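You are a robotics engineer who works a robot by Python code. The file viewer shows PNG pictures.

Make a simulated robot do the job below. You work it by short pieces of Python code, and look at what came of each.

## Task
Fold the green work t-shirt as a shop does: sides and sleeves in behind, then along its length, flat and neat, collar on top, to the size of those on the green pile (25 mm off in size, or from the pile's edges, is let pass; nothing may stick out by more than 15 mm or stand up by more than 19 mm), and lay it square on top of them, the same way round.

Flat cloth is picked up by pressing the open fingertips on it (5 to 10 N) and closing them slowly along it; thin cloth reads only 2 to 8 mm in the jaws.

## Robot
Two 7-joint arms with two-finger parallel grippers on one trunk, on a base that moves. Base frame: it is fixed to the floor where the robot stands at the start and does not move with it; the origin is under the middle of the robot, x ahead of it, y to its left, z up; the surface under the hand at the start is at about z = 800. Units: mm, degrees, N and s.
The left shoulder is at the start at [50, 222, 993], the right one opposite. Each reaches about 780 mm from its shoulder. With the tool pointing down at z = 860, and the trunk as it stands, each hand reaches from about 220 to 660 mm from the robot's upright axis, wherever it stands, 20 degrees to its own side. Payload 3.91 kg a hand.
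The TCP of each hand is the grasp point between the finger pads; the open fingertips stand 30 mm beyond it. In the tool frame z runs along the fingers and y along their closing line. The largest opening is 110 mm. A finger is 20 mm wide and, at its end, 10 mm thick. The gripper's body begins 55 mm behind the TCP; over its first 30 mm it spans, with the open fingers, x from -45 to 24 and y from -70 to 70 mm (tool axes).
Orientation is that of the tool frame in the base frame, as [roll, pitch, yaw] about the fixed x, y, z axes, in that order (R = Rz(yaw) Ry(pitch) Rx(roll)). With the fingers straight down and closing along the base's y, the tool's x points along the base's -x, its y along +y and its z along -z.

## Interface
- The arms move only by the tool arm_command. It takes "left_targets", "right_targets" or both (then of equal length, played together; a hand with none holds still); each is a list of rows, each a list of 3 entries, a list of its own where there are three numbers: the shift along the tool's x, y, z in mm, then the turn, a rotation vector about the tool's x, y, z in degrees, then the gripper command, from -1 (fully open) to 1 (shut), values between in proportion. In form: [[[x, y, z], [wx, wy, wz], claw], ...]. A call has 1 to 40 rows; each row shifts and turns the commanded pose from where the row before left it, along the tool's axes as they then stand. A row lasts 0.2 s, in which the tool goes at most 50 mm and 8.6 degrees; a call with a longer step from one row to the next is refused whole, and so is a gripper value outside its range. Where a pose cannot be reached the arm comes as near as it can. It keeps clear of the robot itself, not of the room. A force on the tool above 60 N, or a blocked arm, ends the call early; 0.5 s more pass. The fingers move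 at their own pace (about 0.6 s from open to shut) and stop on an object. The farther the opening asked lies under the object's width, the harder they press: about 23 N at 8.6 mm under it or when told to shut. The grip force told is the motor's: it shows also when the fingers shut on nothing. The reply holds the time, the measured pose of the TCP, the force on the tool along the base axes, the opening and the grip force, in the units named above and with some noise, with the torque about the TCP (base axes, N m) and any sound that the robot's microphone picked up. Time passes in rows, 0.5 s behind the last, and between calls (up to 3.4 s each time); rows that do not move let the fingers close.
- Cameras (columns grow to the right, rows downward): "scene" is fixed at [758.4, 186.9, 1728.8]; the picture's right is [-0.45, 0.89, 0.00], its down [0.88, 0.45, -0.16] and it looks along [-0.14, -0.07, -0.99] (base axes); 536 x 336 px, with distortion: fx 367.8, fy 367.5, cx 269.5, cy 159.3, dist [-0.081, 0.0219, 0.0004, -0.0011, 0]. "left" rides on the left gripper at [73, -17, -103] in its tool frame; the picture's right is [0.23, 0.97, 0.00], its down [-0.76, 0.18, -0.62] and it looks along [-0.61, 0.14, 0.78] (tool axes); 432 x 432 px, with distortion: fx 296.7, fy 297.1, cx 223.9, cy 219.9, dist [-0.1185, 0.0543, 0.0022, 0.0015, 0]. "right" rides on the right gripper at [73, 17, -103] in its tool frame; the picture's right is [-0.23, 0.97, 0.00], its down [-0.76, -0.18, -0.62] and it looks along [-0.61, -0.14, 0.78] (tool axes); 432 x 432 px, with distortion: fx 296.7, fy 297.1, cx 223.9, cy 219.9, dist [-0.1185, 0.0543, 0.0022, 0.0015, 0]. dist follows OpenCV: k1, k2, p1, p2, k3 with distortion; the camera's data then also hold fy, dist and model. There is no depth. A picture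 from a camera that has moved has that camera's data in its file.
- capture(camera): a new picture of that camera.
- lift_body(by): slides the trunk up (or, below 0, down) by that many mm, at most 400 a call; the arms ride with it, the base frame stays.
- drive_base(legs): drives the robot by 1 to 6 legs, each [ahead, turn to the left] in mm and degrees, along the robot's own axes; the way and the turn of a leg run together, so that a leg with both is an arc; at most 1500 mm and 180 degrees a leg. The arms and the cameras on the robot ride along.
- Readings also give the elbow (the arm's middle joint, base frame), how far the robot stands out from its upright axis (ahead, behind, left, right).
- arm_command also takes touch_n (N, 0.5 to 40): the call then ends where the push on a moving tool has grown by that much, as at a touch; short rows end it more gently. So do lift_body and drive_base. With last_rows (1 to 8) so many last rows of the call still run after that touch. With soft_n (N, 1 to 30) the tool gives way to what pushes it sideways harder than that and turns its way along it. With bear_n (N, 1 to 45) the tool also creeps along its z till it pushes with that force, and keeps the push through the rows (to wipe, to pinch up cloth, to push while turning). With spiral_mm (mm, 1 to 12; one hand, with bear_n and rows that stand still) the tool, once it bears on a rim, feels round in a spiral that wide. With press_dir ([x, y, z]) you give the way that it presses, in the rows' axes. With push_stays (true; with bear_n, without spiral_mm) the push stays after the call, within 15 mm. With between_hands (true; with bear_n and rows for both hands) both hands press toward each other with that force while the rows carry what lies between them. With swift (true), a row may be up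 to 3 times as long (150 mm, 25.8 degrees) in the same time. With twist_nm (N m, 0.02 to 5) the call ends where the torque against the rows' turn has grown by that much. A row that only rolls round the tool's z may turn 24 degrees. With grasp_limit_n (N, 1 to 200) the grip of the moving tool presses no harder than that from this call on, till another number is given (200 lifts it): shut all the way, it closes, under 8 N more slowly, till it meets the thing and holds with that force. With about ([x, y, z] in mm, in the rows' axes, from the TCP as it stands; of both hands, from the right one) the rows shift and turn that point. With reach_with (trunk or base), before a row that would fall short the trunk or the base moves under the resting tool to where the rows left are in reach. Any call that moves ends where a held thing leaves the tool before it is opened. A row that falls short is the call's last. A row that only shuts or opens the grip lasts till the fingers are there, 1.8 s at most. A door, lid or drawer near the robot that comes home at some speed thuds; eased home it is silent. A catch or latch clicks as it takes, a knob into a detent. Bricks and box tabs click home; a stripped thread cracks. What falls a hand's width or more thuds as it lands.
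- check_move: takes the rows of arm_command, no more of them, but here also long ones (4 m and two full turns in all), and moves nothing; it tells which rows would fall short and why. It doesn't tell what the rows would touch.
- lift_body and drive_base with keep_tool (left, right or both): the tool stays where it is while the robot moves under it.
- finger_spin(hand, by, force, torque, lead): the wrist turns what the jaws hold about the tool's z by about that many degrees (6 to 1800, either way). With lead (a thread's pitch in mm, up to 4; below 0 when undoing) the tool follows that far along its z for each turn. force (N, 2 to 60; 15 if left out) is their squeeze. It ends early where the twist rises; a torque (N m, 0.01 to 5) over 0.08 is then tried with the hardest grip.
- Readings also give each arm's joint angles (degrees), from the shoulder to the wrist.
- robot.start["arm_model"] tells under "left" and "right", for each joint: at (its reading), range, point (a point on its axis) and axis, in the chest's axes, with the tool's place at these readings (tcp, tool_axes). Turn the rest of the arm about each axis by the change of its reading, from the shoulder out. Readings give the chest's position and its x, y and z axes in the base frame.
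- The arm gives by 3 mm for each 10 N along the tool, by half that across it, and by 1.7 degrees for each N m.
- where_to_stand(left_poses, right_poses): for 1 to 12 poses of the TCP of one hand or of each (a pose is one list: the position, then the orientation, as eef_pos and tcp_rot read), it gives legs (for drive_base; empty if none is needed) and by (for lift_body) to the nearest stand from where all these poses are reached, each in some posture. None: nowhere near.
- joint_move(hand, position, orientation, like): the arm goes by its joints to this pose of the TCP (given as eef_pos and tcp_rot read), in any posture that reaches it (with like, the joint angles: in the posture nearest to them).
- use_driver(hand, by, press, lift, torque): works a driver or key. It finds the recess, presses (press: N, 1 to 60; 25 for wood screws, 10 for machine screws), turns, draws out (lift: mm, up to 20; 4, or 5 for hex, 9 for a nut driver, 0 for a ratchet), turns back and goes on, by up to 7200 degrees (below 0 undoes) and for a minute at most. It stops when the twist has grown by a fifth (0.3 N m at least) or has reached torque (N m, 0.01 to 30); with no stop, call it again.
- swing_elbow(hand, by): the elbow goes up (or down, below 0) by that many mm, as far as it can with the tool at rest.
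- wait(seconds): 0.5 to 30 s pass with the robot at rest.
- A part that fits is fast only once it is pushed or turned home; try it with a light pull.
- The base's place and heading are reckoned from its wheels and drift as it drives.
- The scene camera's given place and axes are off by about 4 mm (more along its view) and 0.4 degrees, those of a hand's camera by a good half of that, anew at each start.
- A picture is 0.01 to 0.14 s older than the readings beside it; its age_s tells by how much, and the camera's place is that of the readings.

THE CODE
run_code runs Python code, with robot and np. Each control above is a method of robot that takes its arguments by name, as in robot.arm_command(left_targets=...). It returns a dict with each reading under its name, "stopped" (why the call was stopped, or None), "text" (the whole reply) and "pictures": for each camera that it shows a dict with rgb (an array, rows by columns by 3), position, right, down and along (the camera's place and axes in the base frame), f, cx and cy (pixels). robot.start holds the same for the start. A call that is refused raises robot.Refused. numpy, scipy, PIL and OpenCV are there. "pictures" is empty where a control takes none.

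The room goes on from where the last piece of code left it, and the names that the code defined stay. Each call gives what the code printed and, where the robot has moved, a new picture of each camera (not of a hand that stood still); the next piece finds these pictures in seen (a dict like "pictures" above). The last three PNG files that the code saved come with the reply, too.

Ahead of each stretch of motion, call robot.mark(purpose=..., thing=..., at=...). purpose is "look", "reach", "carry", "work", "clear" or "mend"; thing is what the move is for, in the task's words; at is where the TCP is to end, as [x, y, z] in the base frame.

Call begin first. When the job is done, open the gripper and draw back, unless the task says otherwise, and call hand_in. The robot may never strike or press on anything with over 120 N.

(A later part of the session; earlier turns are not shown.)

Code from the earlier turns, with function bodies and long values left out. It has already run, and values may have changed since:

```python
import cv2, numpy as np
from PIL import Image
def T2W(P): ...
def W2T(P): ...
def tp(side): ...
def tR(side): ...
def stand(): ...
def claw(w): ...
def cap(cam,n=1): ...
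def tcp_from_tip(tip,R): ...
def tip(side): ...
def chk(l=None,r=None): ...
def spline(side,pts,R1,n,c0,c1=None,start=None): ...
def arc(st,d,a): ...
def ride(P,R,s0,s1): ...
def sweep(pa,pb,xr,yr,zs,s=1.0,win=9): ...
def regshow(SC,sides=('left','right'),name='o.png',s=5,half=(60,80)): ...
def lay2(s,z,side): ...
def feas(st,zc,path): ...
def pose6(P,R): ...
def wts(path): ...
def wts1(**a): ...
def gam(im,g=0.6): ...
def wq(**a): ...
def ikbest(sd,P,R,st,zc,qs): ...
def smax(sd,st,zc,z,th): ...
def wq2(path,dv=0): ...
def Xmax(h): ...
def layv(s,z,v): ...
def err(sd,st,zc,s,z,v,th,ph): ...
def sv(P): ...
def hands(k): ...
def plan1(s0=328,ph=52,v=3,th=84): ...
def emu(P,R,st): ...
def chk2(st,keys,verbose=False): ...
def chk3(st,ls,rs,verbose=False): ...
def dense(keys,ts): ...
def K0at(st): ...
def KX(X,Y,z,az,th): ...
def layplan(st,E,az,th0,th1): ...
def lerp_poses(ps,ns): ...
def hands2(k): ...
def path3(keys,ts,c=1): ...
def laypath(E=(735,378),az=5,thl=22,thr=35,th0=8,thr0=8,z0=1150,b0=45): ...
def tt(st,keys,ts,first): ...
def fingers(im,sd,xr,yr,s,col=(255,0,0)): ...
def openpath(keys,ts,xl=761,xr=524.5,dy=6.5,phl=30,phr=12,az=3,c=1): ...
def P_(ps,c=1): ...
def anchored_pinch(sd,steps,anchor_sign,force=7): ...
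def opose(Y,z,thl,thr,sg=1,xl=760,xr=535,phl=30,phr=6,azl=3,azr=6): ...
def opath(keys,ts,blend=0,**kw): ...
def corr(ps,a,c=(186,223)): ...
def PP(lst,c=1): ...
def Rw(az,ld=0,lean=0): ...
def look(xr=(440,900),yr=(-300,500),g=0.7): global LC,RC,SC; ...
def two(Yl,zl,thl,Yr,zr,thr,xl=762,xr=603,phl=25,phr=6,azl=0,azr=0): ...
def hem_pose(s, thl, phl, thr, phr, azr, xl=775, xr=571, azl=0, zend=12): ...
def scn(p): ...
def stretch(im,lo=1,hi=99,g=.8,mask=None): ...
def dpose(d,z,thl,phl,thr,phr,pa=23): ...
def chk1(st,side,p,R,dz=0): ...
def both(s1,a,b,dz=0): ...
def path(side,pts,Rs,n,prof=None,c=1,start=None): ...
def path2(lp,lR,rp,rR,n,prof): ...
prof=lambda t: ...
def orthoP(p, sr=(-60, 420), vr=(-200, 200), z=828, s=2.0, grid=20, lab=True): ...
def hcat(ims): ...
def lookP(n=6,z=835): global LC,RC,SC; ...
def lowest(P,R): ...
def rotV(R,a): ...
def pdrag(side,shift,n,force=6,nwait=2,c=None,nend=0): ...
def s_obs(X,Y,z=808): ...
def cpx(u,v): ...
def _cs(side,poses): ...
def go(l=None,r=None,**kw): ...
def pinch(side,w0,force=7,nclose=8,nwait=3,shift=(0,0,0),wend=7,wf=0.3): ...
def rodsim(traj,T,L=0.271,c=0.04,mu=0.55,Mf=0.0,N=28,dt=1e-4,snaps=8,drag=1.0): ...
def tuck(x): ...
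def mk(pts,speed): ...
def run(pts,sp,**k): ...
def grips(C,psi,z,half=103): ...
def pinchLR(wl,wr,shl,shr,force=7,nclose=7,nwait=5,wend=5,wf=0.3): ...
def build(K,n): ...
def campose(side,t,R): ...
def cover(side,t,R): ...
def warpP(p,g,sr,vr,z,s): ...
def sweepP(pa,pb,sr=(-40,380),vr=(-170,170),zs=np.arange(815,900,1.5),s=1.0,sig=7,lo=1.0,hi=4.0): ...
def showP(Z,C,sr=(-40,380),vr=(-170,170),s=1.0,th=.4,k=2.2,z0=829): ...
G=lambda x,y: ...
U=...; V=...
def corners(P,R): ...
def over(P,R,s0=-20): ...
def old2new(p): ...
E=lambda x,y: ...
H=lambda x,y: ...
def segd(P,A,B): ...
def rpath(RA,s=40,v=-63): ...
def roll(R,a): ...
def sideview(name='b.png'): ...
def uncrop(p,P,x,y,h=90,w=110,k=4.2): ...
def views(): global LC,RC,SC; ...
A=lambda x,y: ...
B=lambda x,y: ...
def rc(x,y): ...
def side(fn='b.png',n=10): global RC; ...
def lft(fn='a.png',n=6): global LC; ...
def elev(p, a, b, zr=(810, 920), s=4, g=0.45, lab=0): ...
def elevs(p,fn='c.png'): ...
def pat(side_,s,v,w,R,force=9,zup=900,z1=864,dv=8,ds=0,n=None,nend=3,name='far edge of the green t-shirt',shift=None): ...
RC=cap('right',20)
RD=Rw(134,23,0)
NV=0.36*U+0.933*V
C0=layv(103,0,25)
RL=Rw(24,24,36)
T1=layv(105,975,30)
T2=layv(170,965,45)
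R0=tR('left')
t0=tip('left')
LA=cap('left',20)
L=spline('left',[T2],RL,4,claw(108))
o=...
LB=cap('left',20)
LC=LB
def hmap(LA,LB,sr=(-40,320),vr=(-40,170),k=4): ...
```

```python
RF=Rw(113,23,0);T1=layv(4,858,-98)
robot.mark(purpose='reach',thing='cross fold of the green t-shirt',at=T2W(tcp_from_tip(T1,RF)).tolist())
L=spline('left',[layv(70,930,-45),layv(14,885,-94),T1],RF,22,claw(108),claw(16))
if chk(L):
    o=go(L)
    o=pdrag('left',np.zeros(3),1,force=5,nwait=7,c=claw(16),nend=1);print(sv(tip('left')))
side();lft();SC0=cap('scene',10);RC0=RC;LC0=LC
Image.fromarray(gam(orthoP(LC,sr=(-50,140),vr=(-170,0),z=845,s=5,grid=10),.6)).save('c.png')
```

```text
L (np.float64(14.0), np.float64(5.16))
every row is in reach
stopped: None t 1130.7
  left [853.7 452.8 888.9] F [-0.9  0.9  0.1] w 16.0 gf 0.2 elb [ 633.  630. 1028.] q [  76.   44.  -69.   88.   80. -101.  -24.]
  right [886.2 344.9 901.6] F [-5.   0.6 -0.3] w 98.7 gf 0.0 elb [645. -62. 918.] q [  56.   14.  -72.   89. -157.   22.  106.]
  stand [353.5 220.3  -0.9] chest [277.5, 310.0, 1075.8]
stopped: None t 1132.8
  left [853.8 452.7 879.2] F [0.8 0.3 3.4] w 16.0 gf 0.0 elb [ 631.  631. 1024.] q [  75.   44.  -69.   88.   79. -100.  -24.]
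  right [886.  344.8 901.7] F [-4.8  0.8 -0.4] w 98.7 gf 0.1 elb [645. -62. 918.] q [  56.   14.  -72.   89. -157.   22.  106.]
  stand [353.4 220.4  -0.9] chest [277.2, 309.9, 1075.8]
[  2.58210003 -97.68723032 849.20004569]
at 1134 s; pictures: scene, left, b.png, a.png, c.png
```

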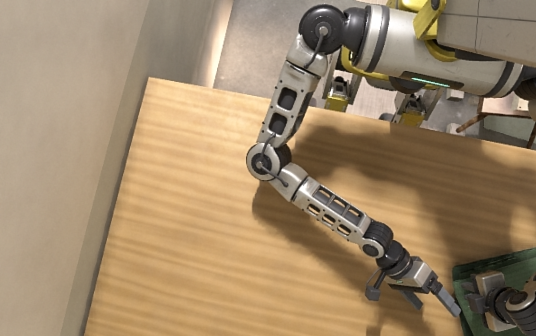

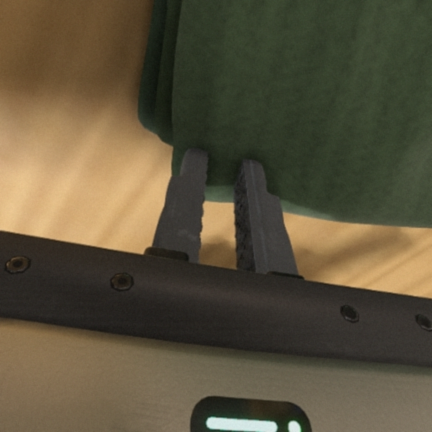

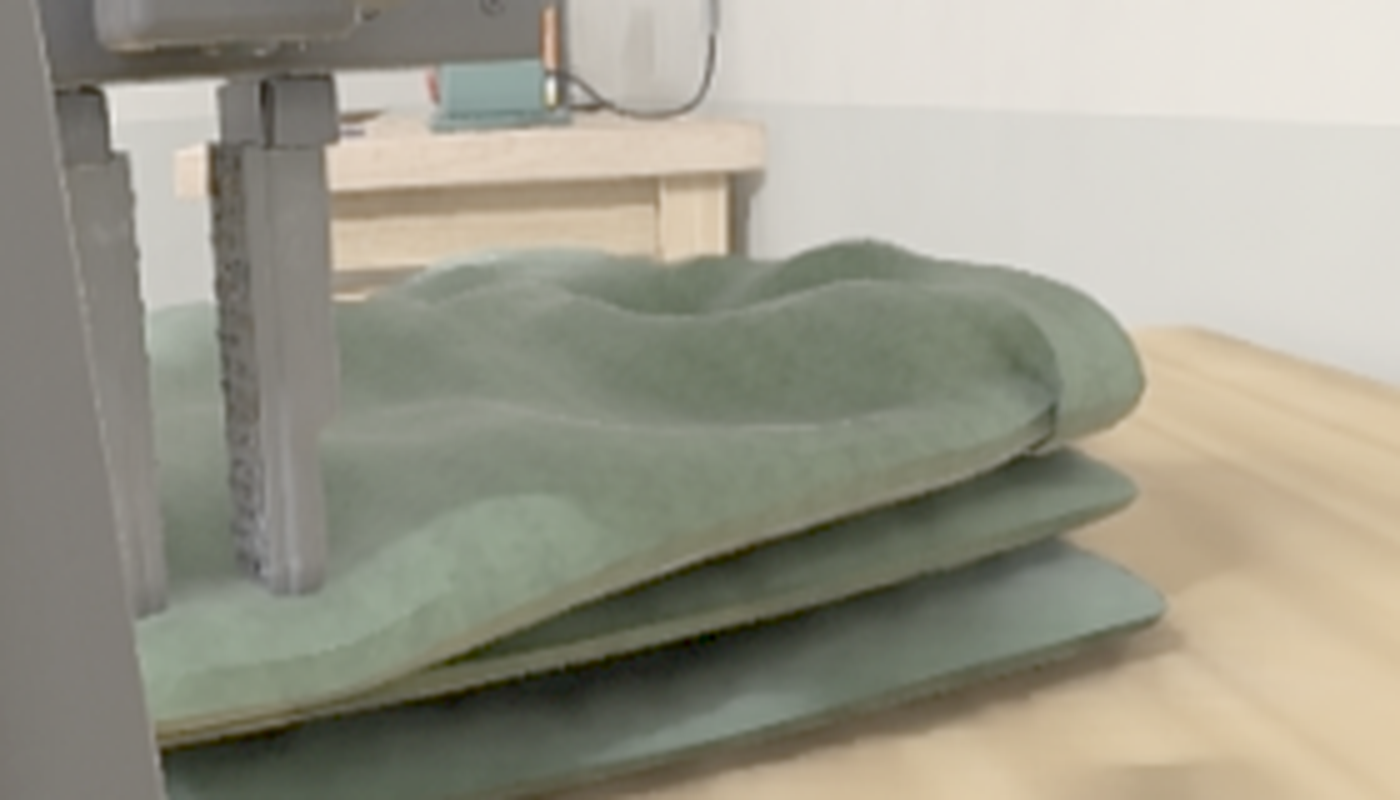

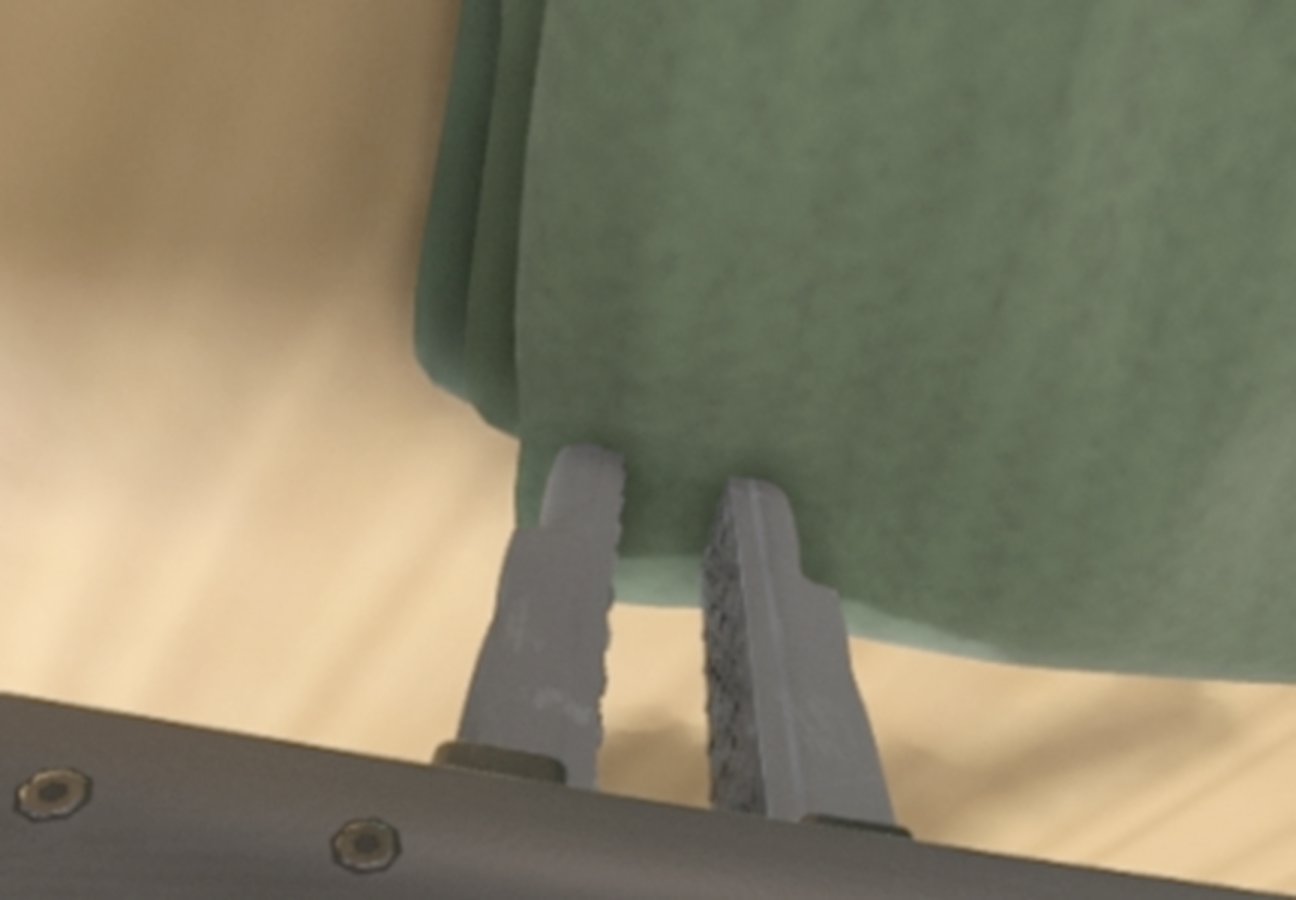

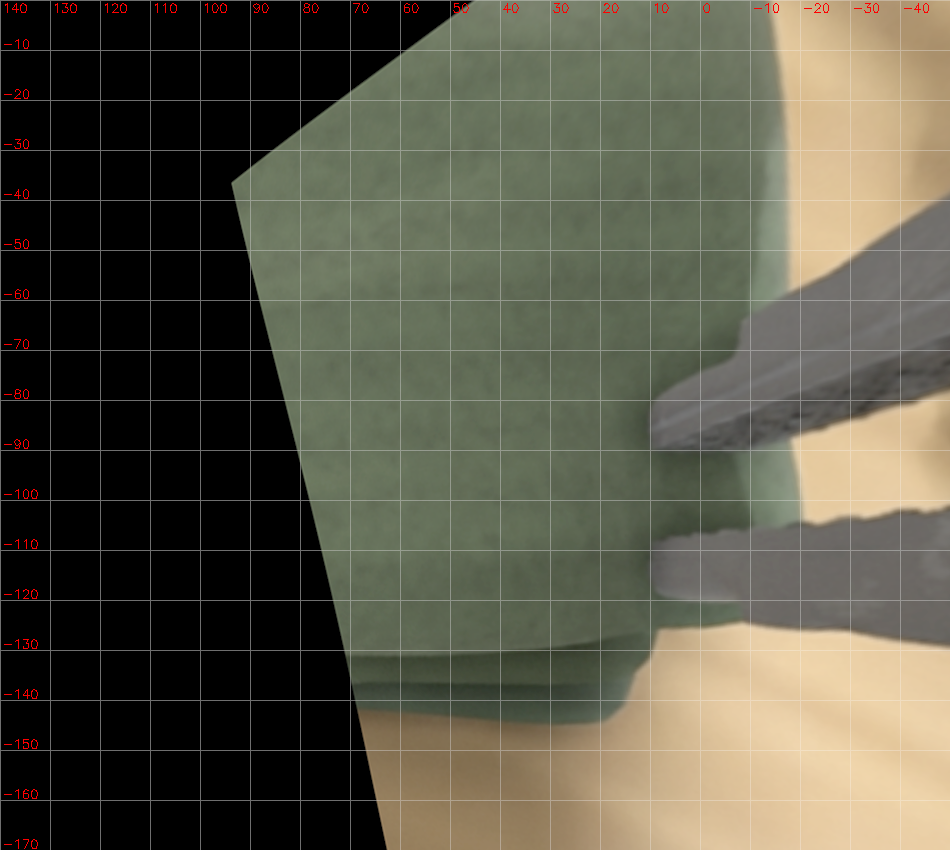

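```python
robot.mark(purpose='work',thing='cross fold of the green t-shirt',at=T2W(tp('left')-V*8).tolist())
o=pdrag('left',-V*9+U*1.5,5,force=5,nwait=1,c=claw(16),nend=1);print(sv(tip('left')))
side();lft()
Image.fromarray(hcat([gam(orthoP(p,sr=(-40,100),vr=(-170,-10),z=835,s=5,grid=10),.6) for p in(LC0,LC)])).save('c.png')
```

```text
stopped: None t 1136.0
  left [846.3 451.  878.2] F [4.3 0.7 5.1] w 16.4 gf 2.1 elb [ 627.  635. 1022.] q [  74.   45.  -69.   91.   79. -100.  -23.]
  right [886.1 344.8 901.7] F [-4.7  0.3 -0.1] w 98.7 gf 0.0 elb [645. -62. 918.] q [  56.   14.  -72.   89. -157.   22.  106.]
  stand [353.5 220.3  -0.9] chest [277.4, 309.9, 1075.8]
[   3.90640277 -105.00671533  848.20045692]
at 1137 s; pictures: scene, left, b.png, a.png, c.png
```

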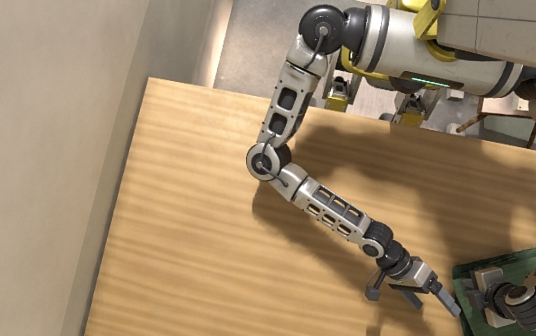

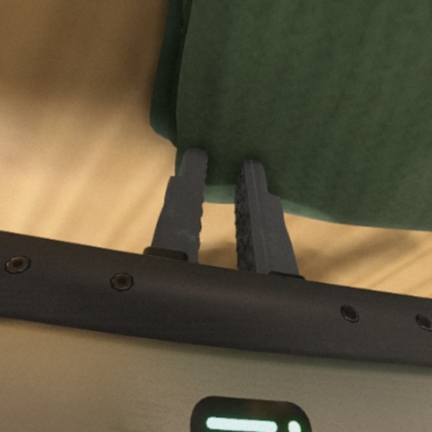

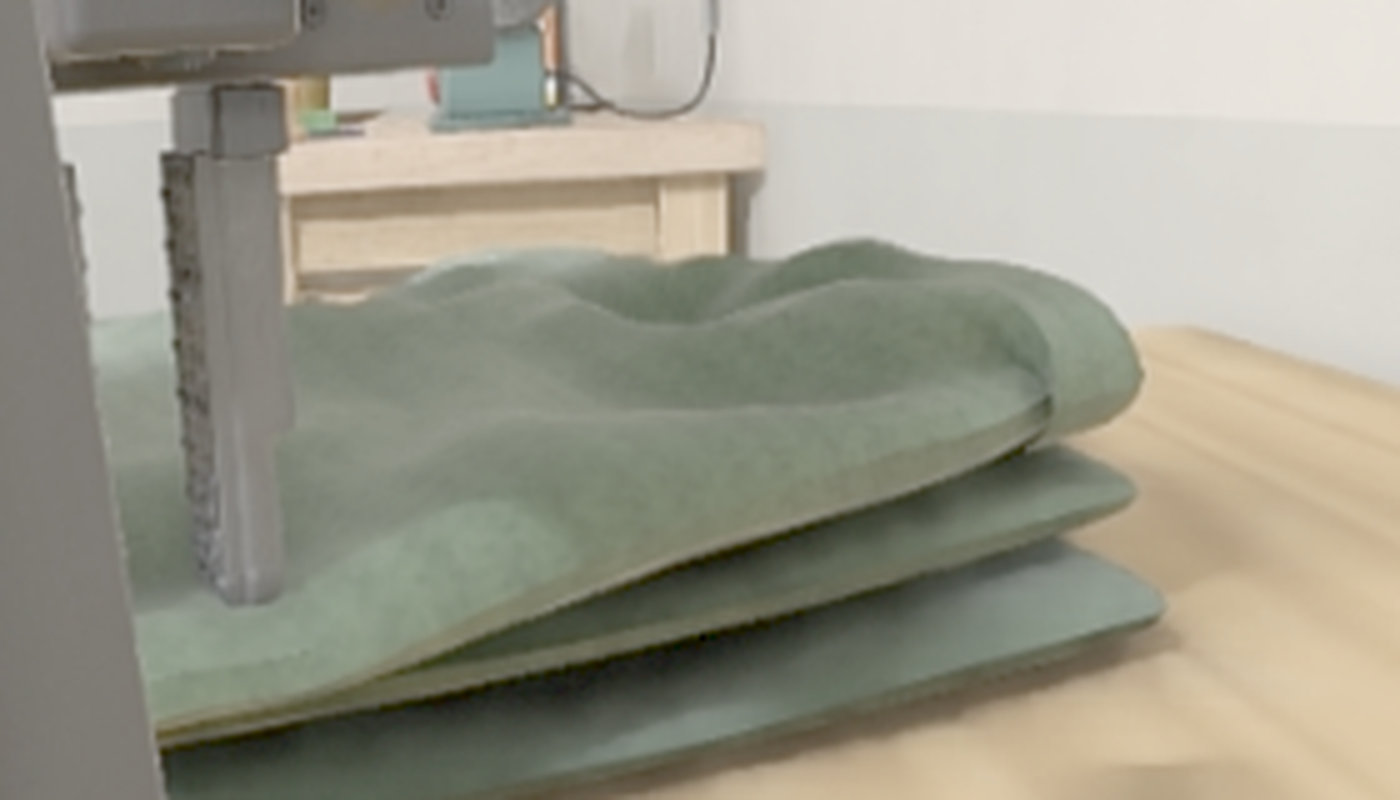

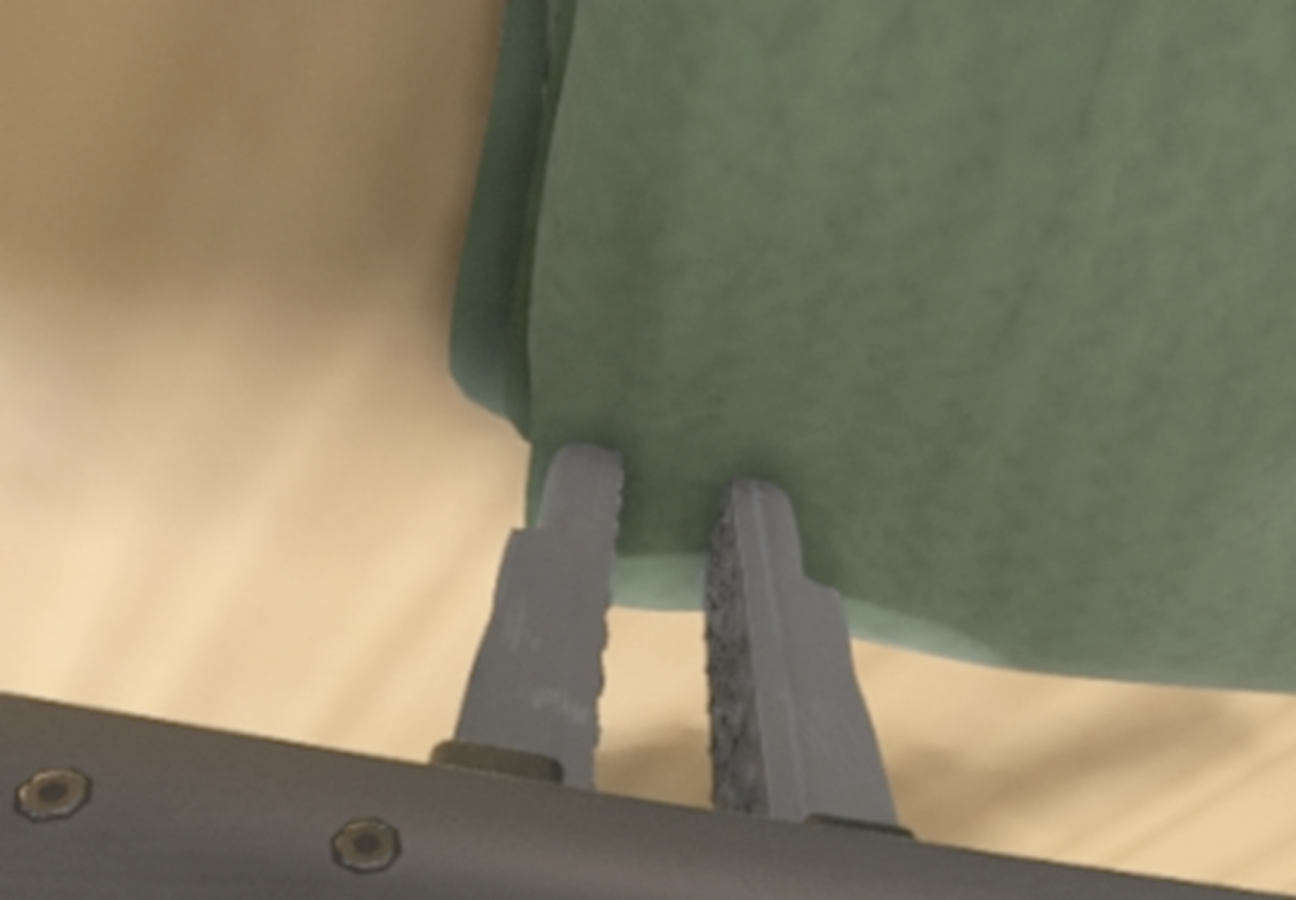

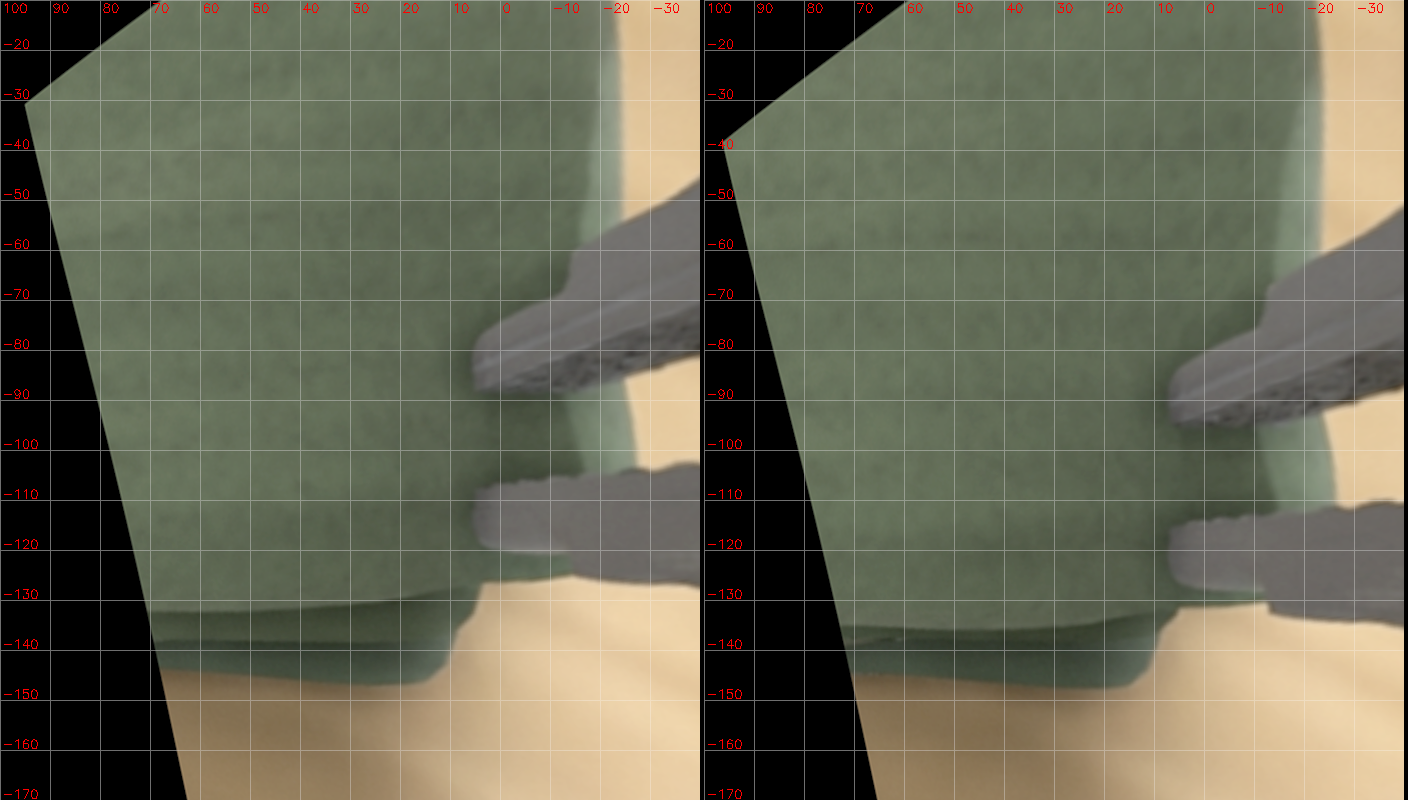

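```python
RP=Rw(23,23,20);T1=layv(70,918,118)
robot.mark(purpose='reach',thing='far fold corner of the green t-shirt',at=T2W(tcp_from_tip(T1,RP)).tolist())
R0=tR('left');t0=tip('left')
L=[(tp('left')+[0,0,dz],R0,claw(16)) for dz in(10,28)]
L+=spline('left',[layv(25,905,-50),layv(55,922,50),T1],RP,19,claw(16),claw(70),start=(t0+[0,0,28],R0))
if chk(L): o=go(L)
side();lft(n=14);print(sv(W2T(LC['position'])))
Image.fromarray(gam(orthoP(LC,sr=(-30,200),vr=(40,180),z=865,s=6.5,grid=10),.55)).save('c.png')
```

```text
L (np.float64(18.0), np.float64(5.79))
every row is in reach
stopped: None t 1141.5
  left [1015.   595.9  940.9] F [2.7 0.9 0.1] w 69.8 gf 0.1 elb [ 671.  580. 1078.] q [  89.   32.  -74.   38.   68.  -82. -152.]
  right [886.2 344.9 901.6] F [-4.9  1.3 -0.4] w 98.7 gf 0.1 elb [645. -62. 918.] q [  56.   14.  -72.   89. -157.   22.  106.]
  stand [353.5 220.3  -0.9] chest [277.5, 310.0, 1075.8]
[  87.67686603  140.63836638 1063.3       ]
at 1141 s; pictures: scene, left, b.png, a.png, c.png
```

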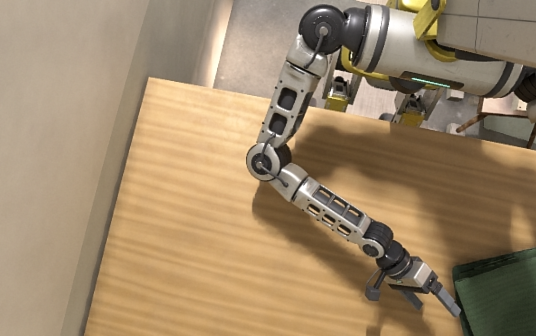

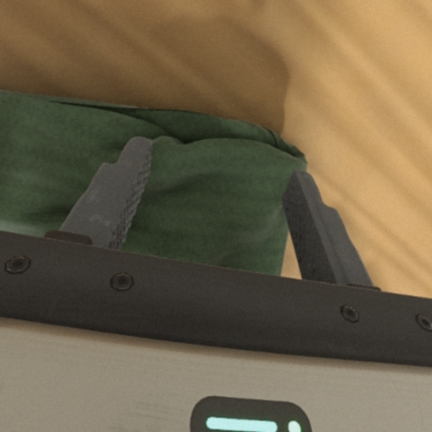

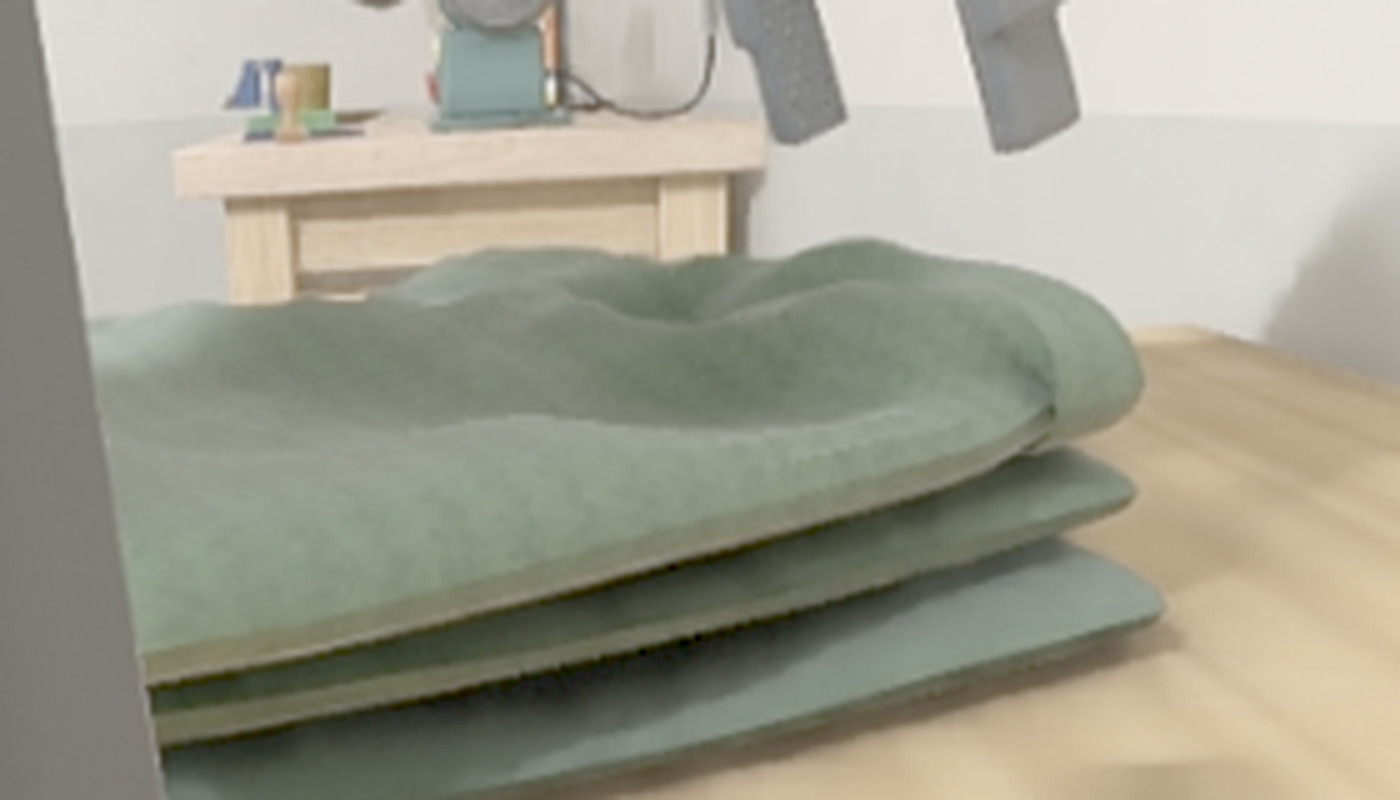

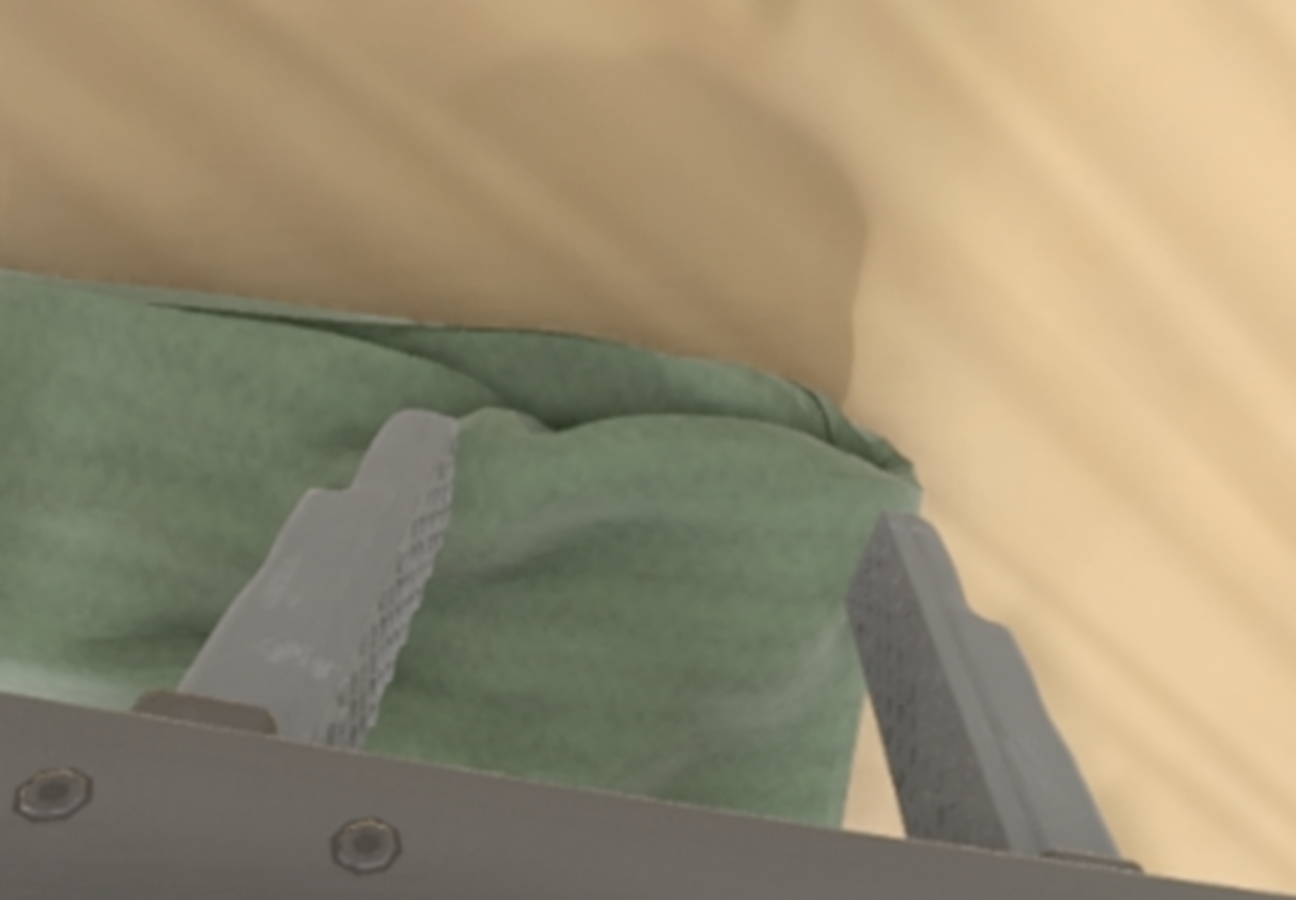

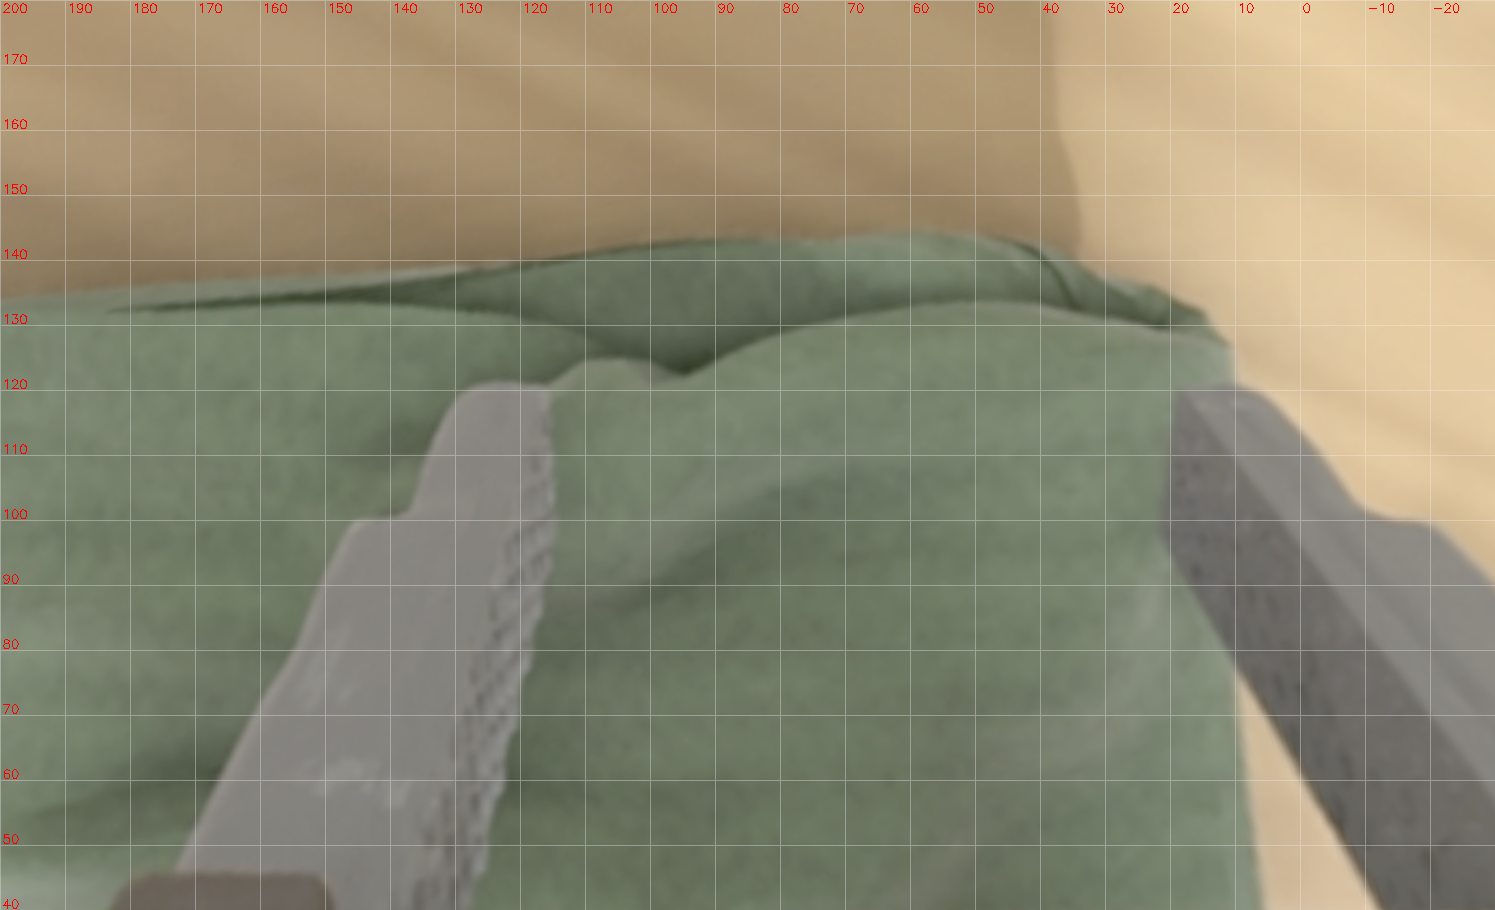

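```python
pat('left',87,126,20,RP,force=18,dv=8,zup=905,z1=862,nend=6)
side();lft()
```

```text
pat [ 86.2 125.8 851.1] [-2.7  2.5 18.6] None
at 1147 s; pictures: scene, left, b.png, a.png
```

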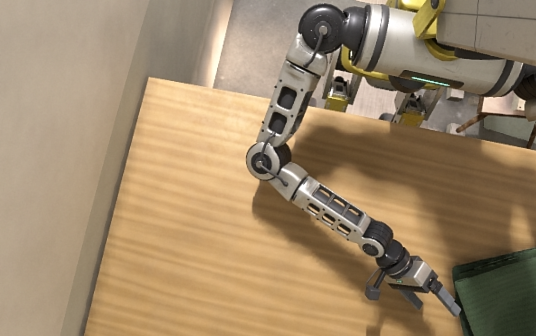

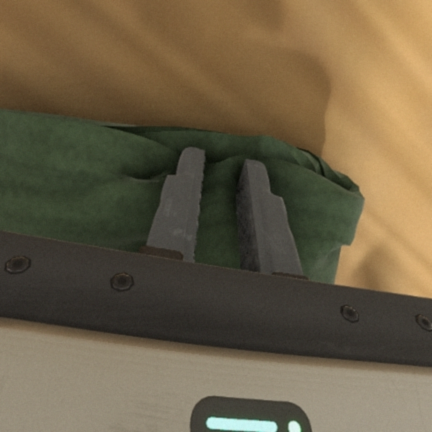

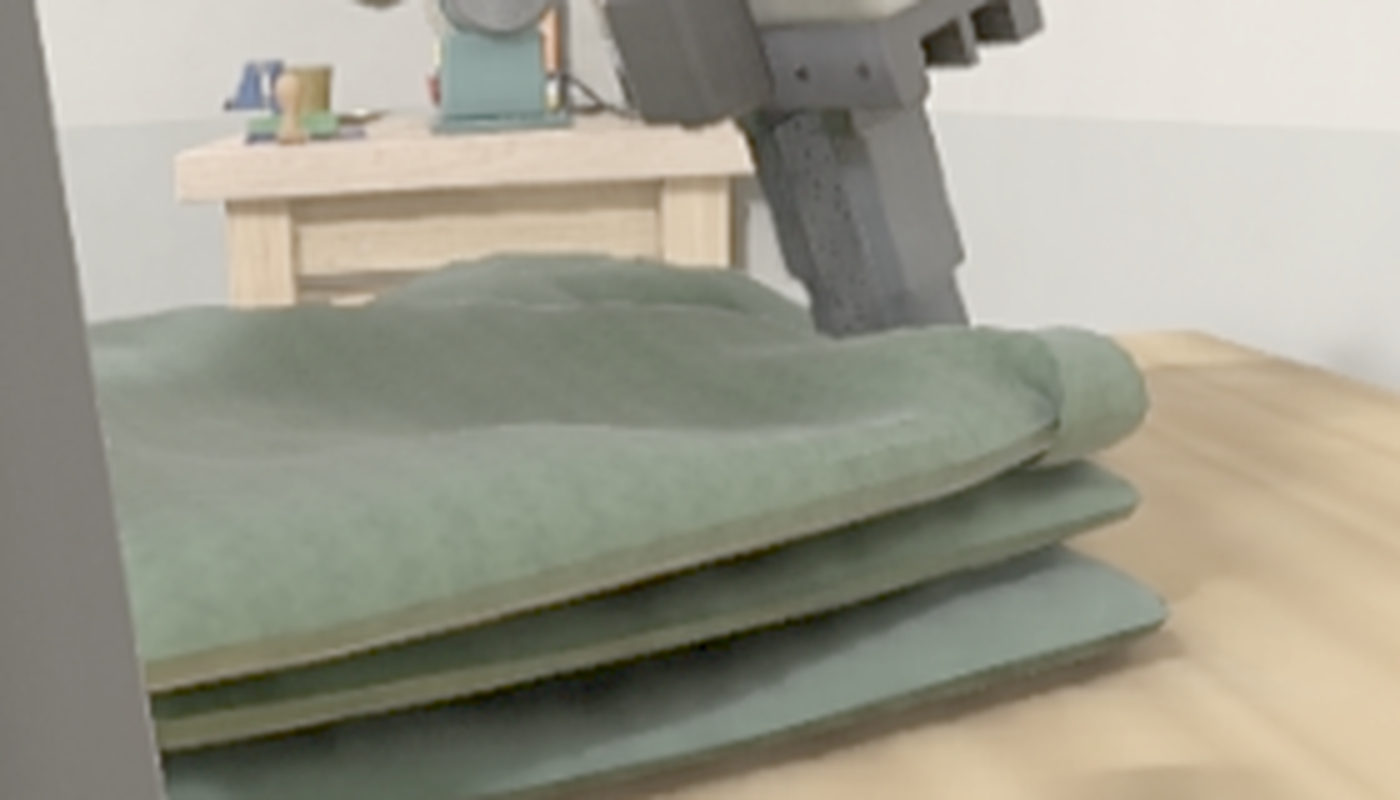

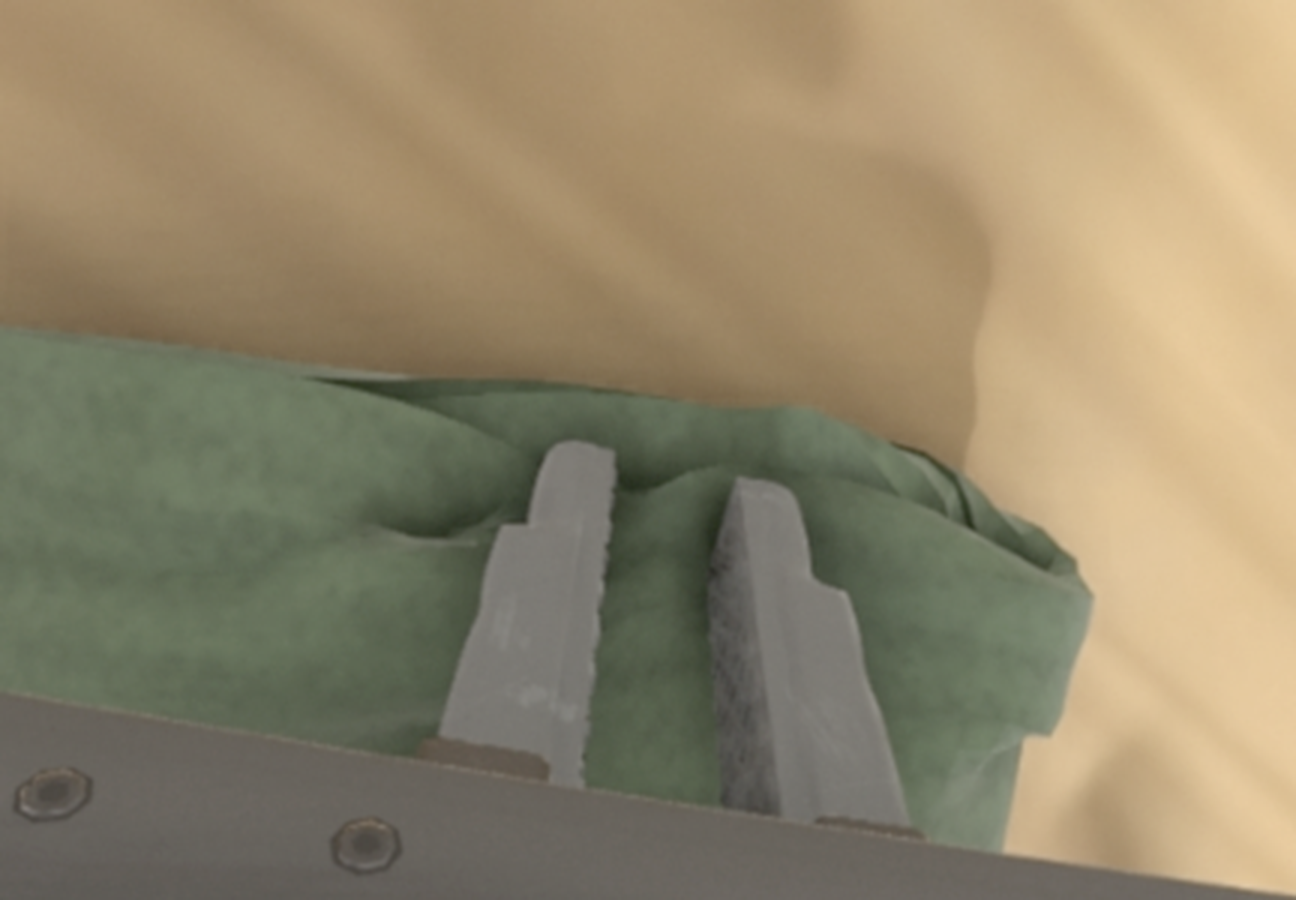

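```python
pat('left',36,128,20,RP,force=18,dv=3,zup=898,z1=862,nend=6)
side();lft()
```

```text
pat [ 36.7 127.6 851.2] [-3.8 -0.1 18.7] None
at 1151 s; pictures: scene, left, b.png, a.png
```

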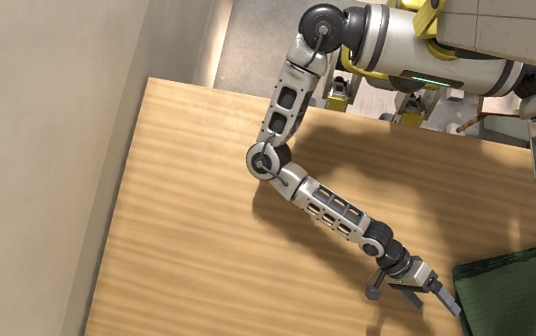

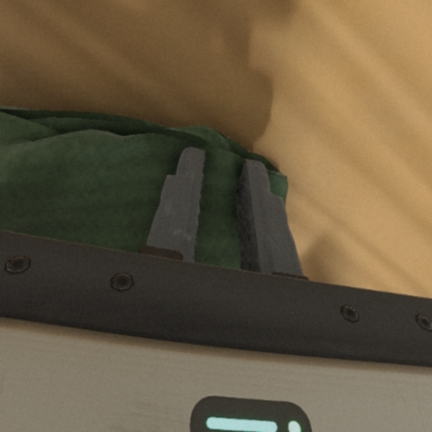

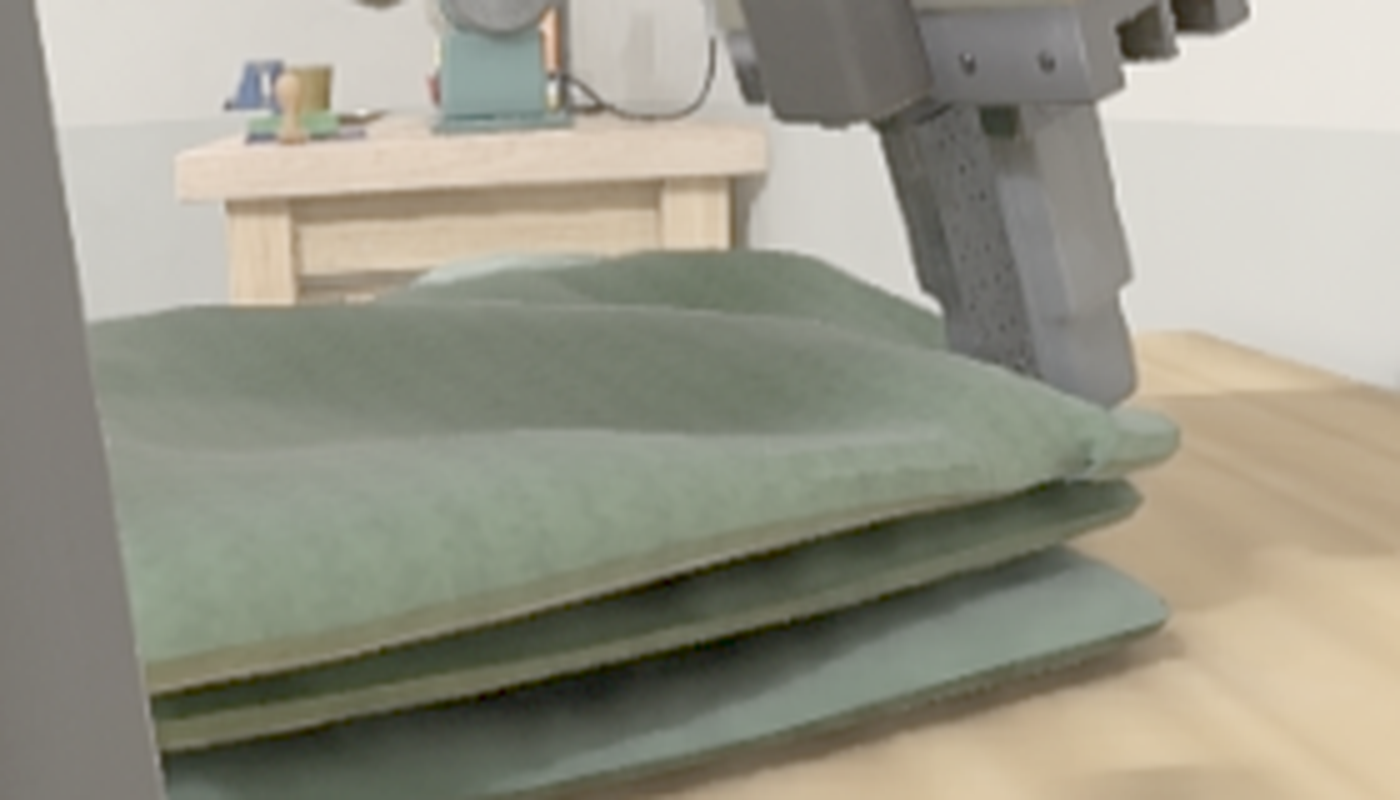

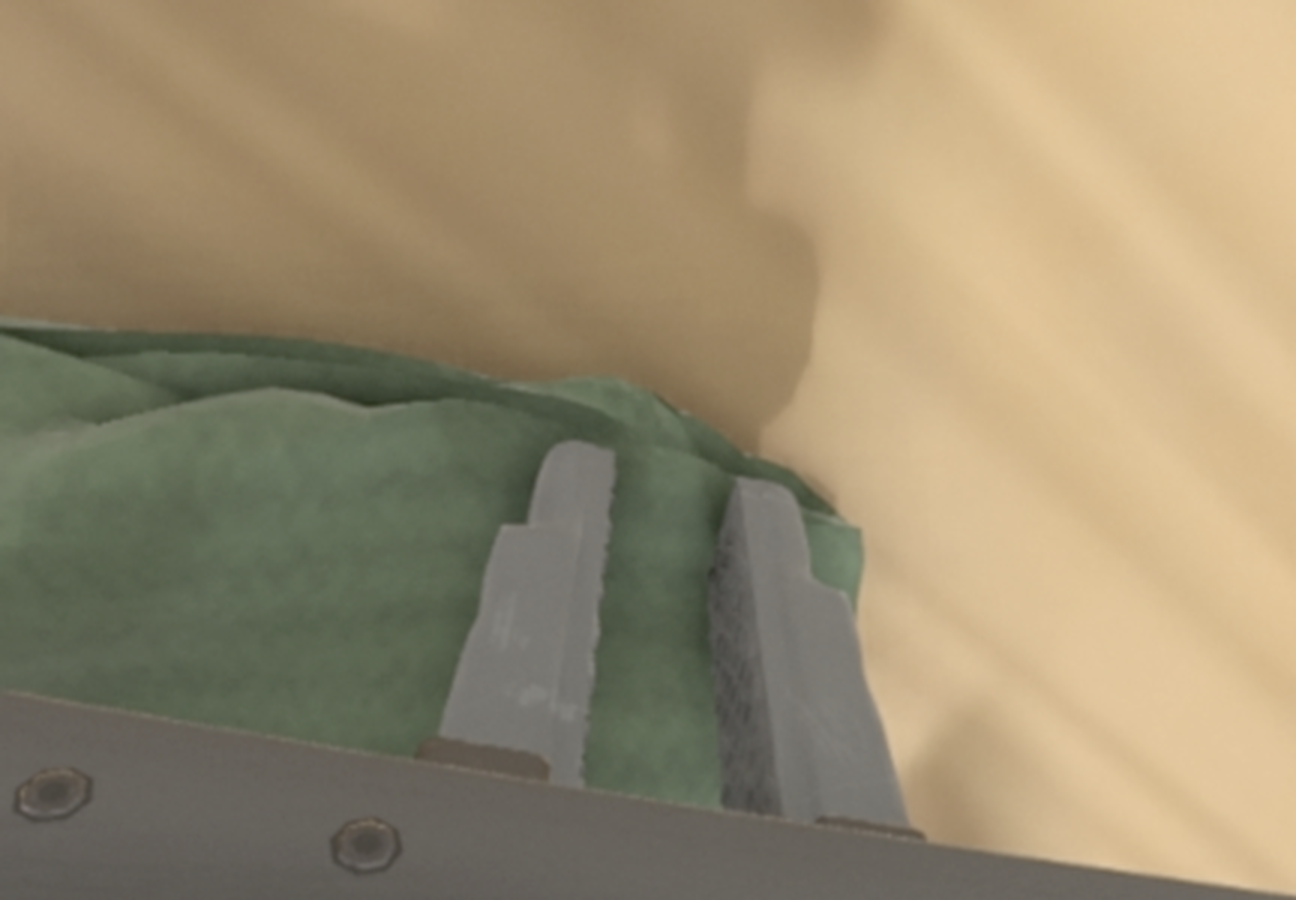

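```python
pat('left',33,97,20,RP,force=18,dv=0,zup=893,z1=860,nend=5,name='cross fold of the green t-shirt')
side('d.png')
pat('left',31,68,20,Rw(23,23,14),force=16,dv=0,zup=890,z1=858,nend=5,name='cross fold of the green t-shirt')
side();lft()
```

```text
pat [ 33.   96.5 850.7] [-2.7  2.8 18.5] None
pat [ 31.   68.2 845.9] [ 1.8  1.8 15.9] None
at 1160 s; pictures: scene, left, d.png, b.png, a.png
```

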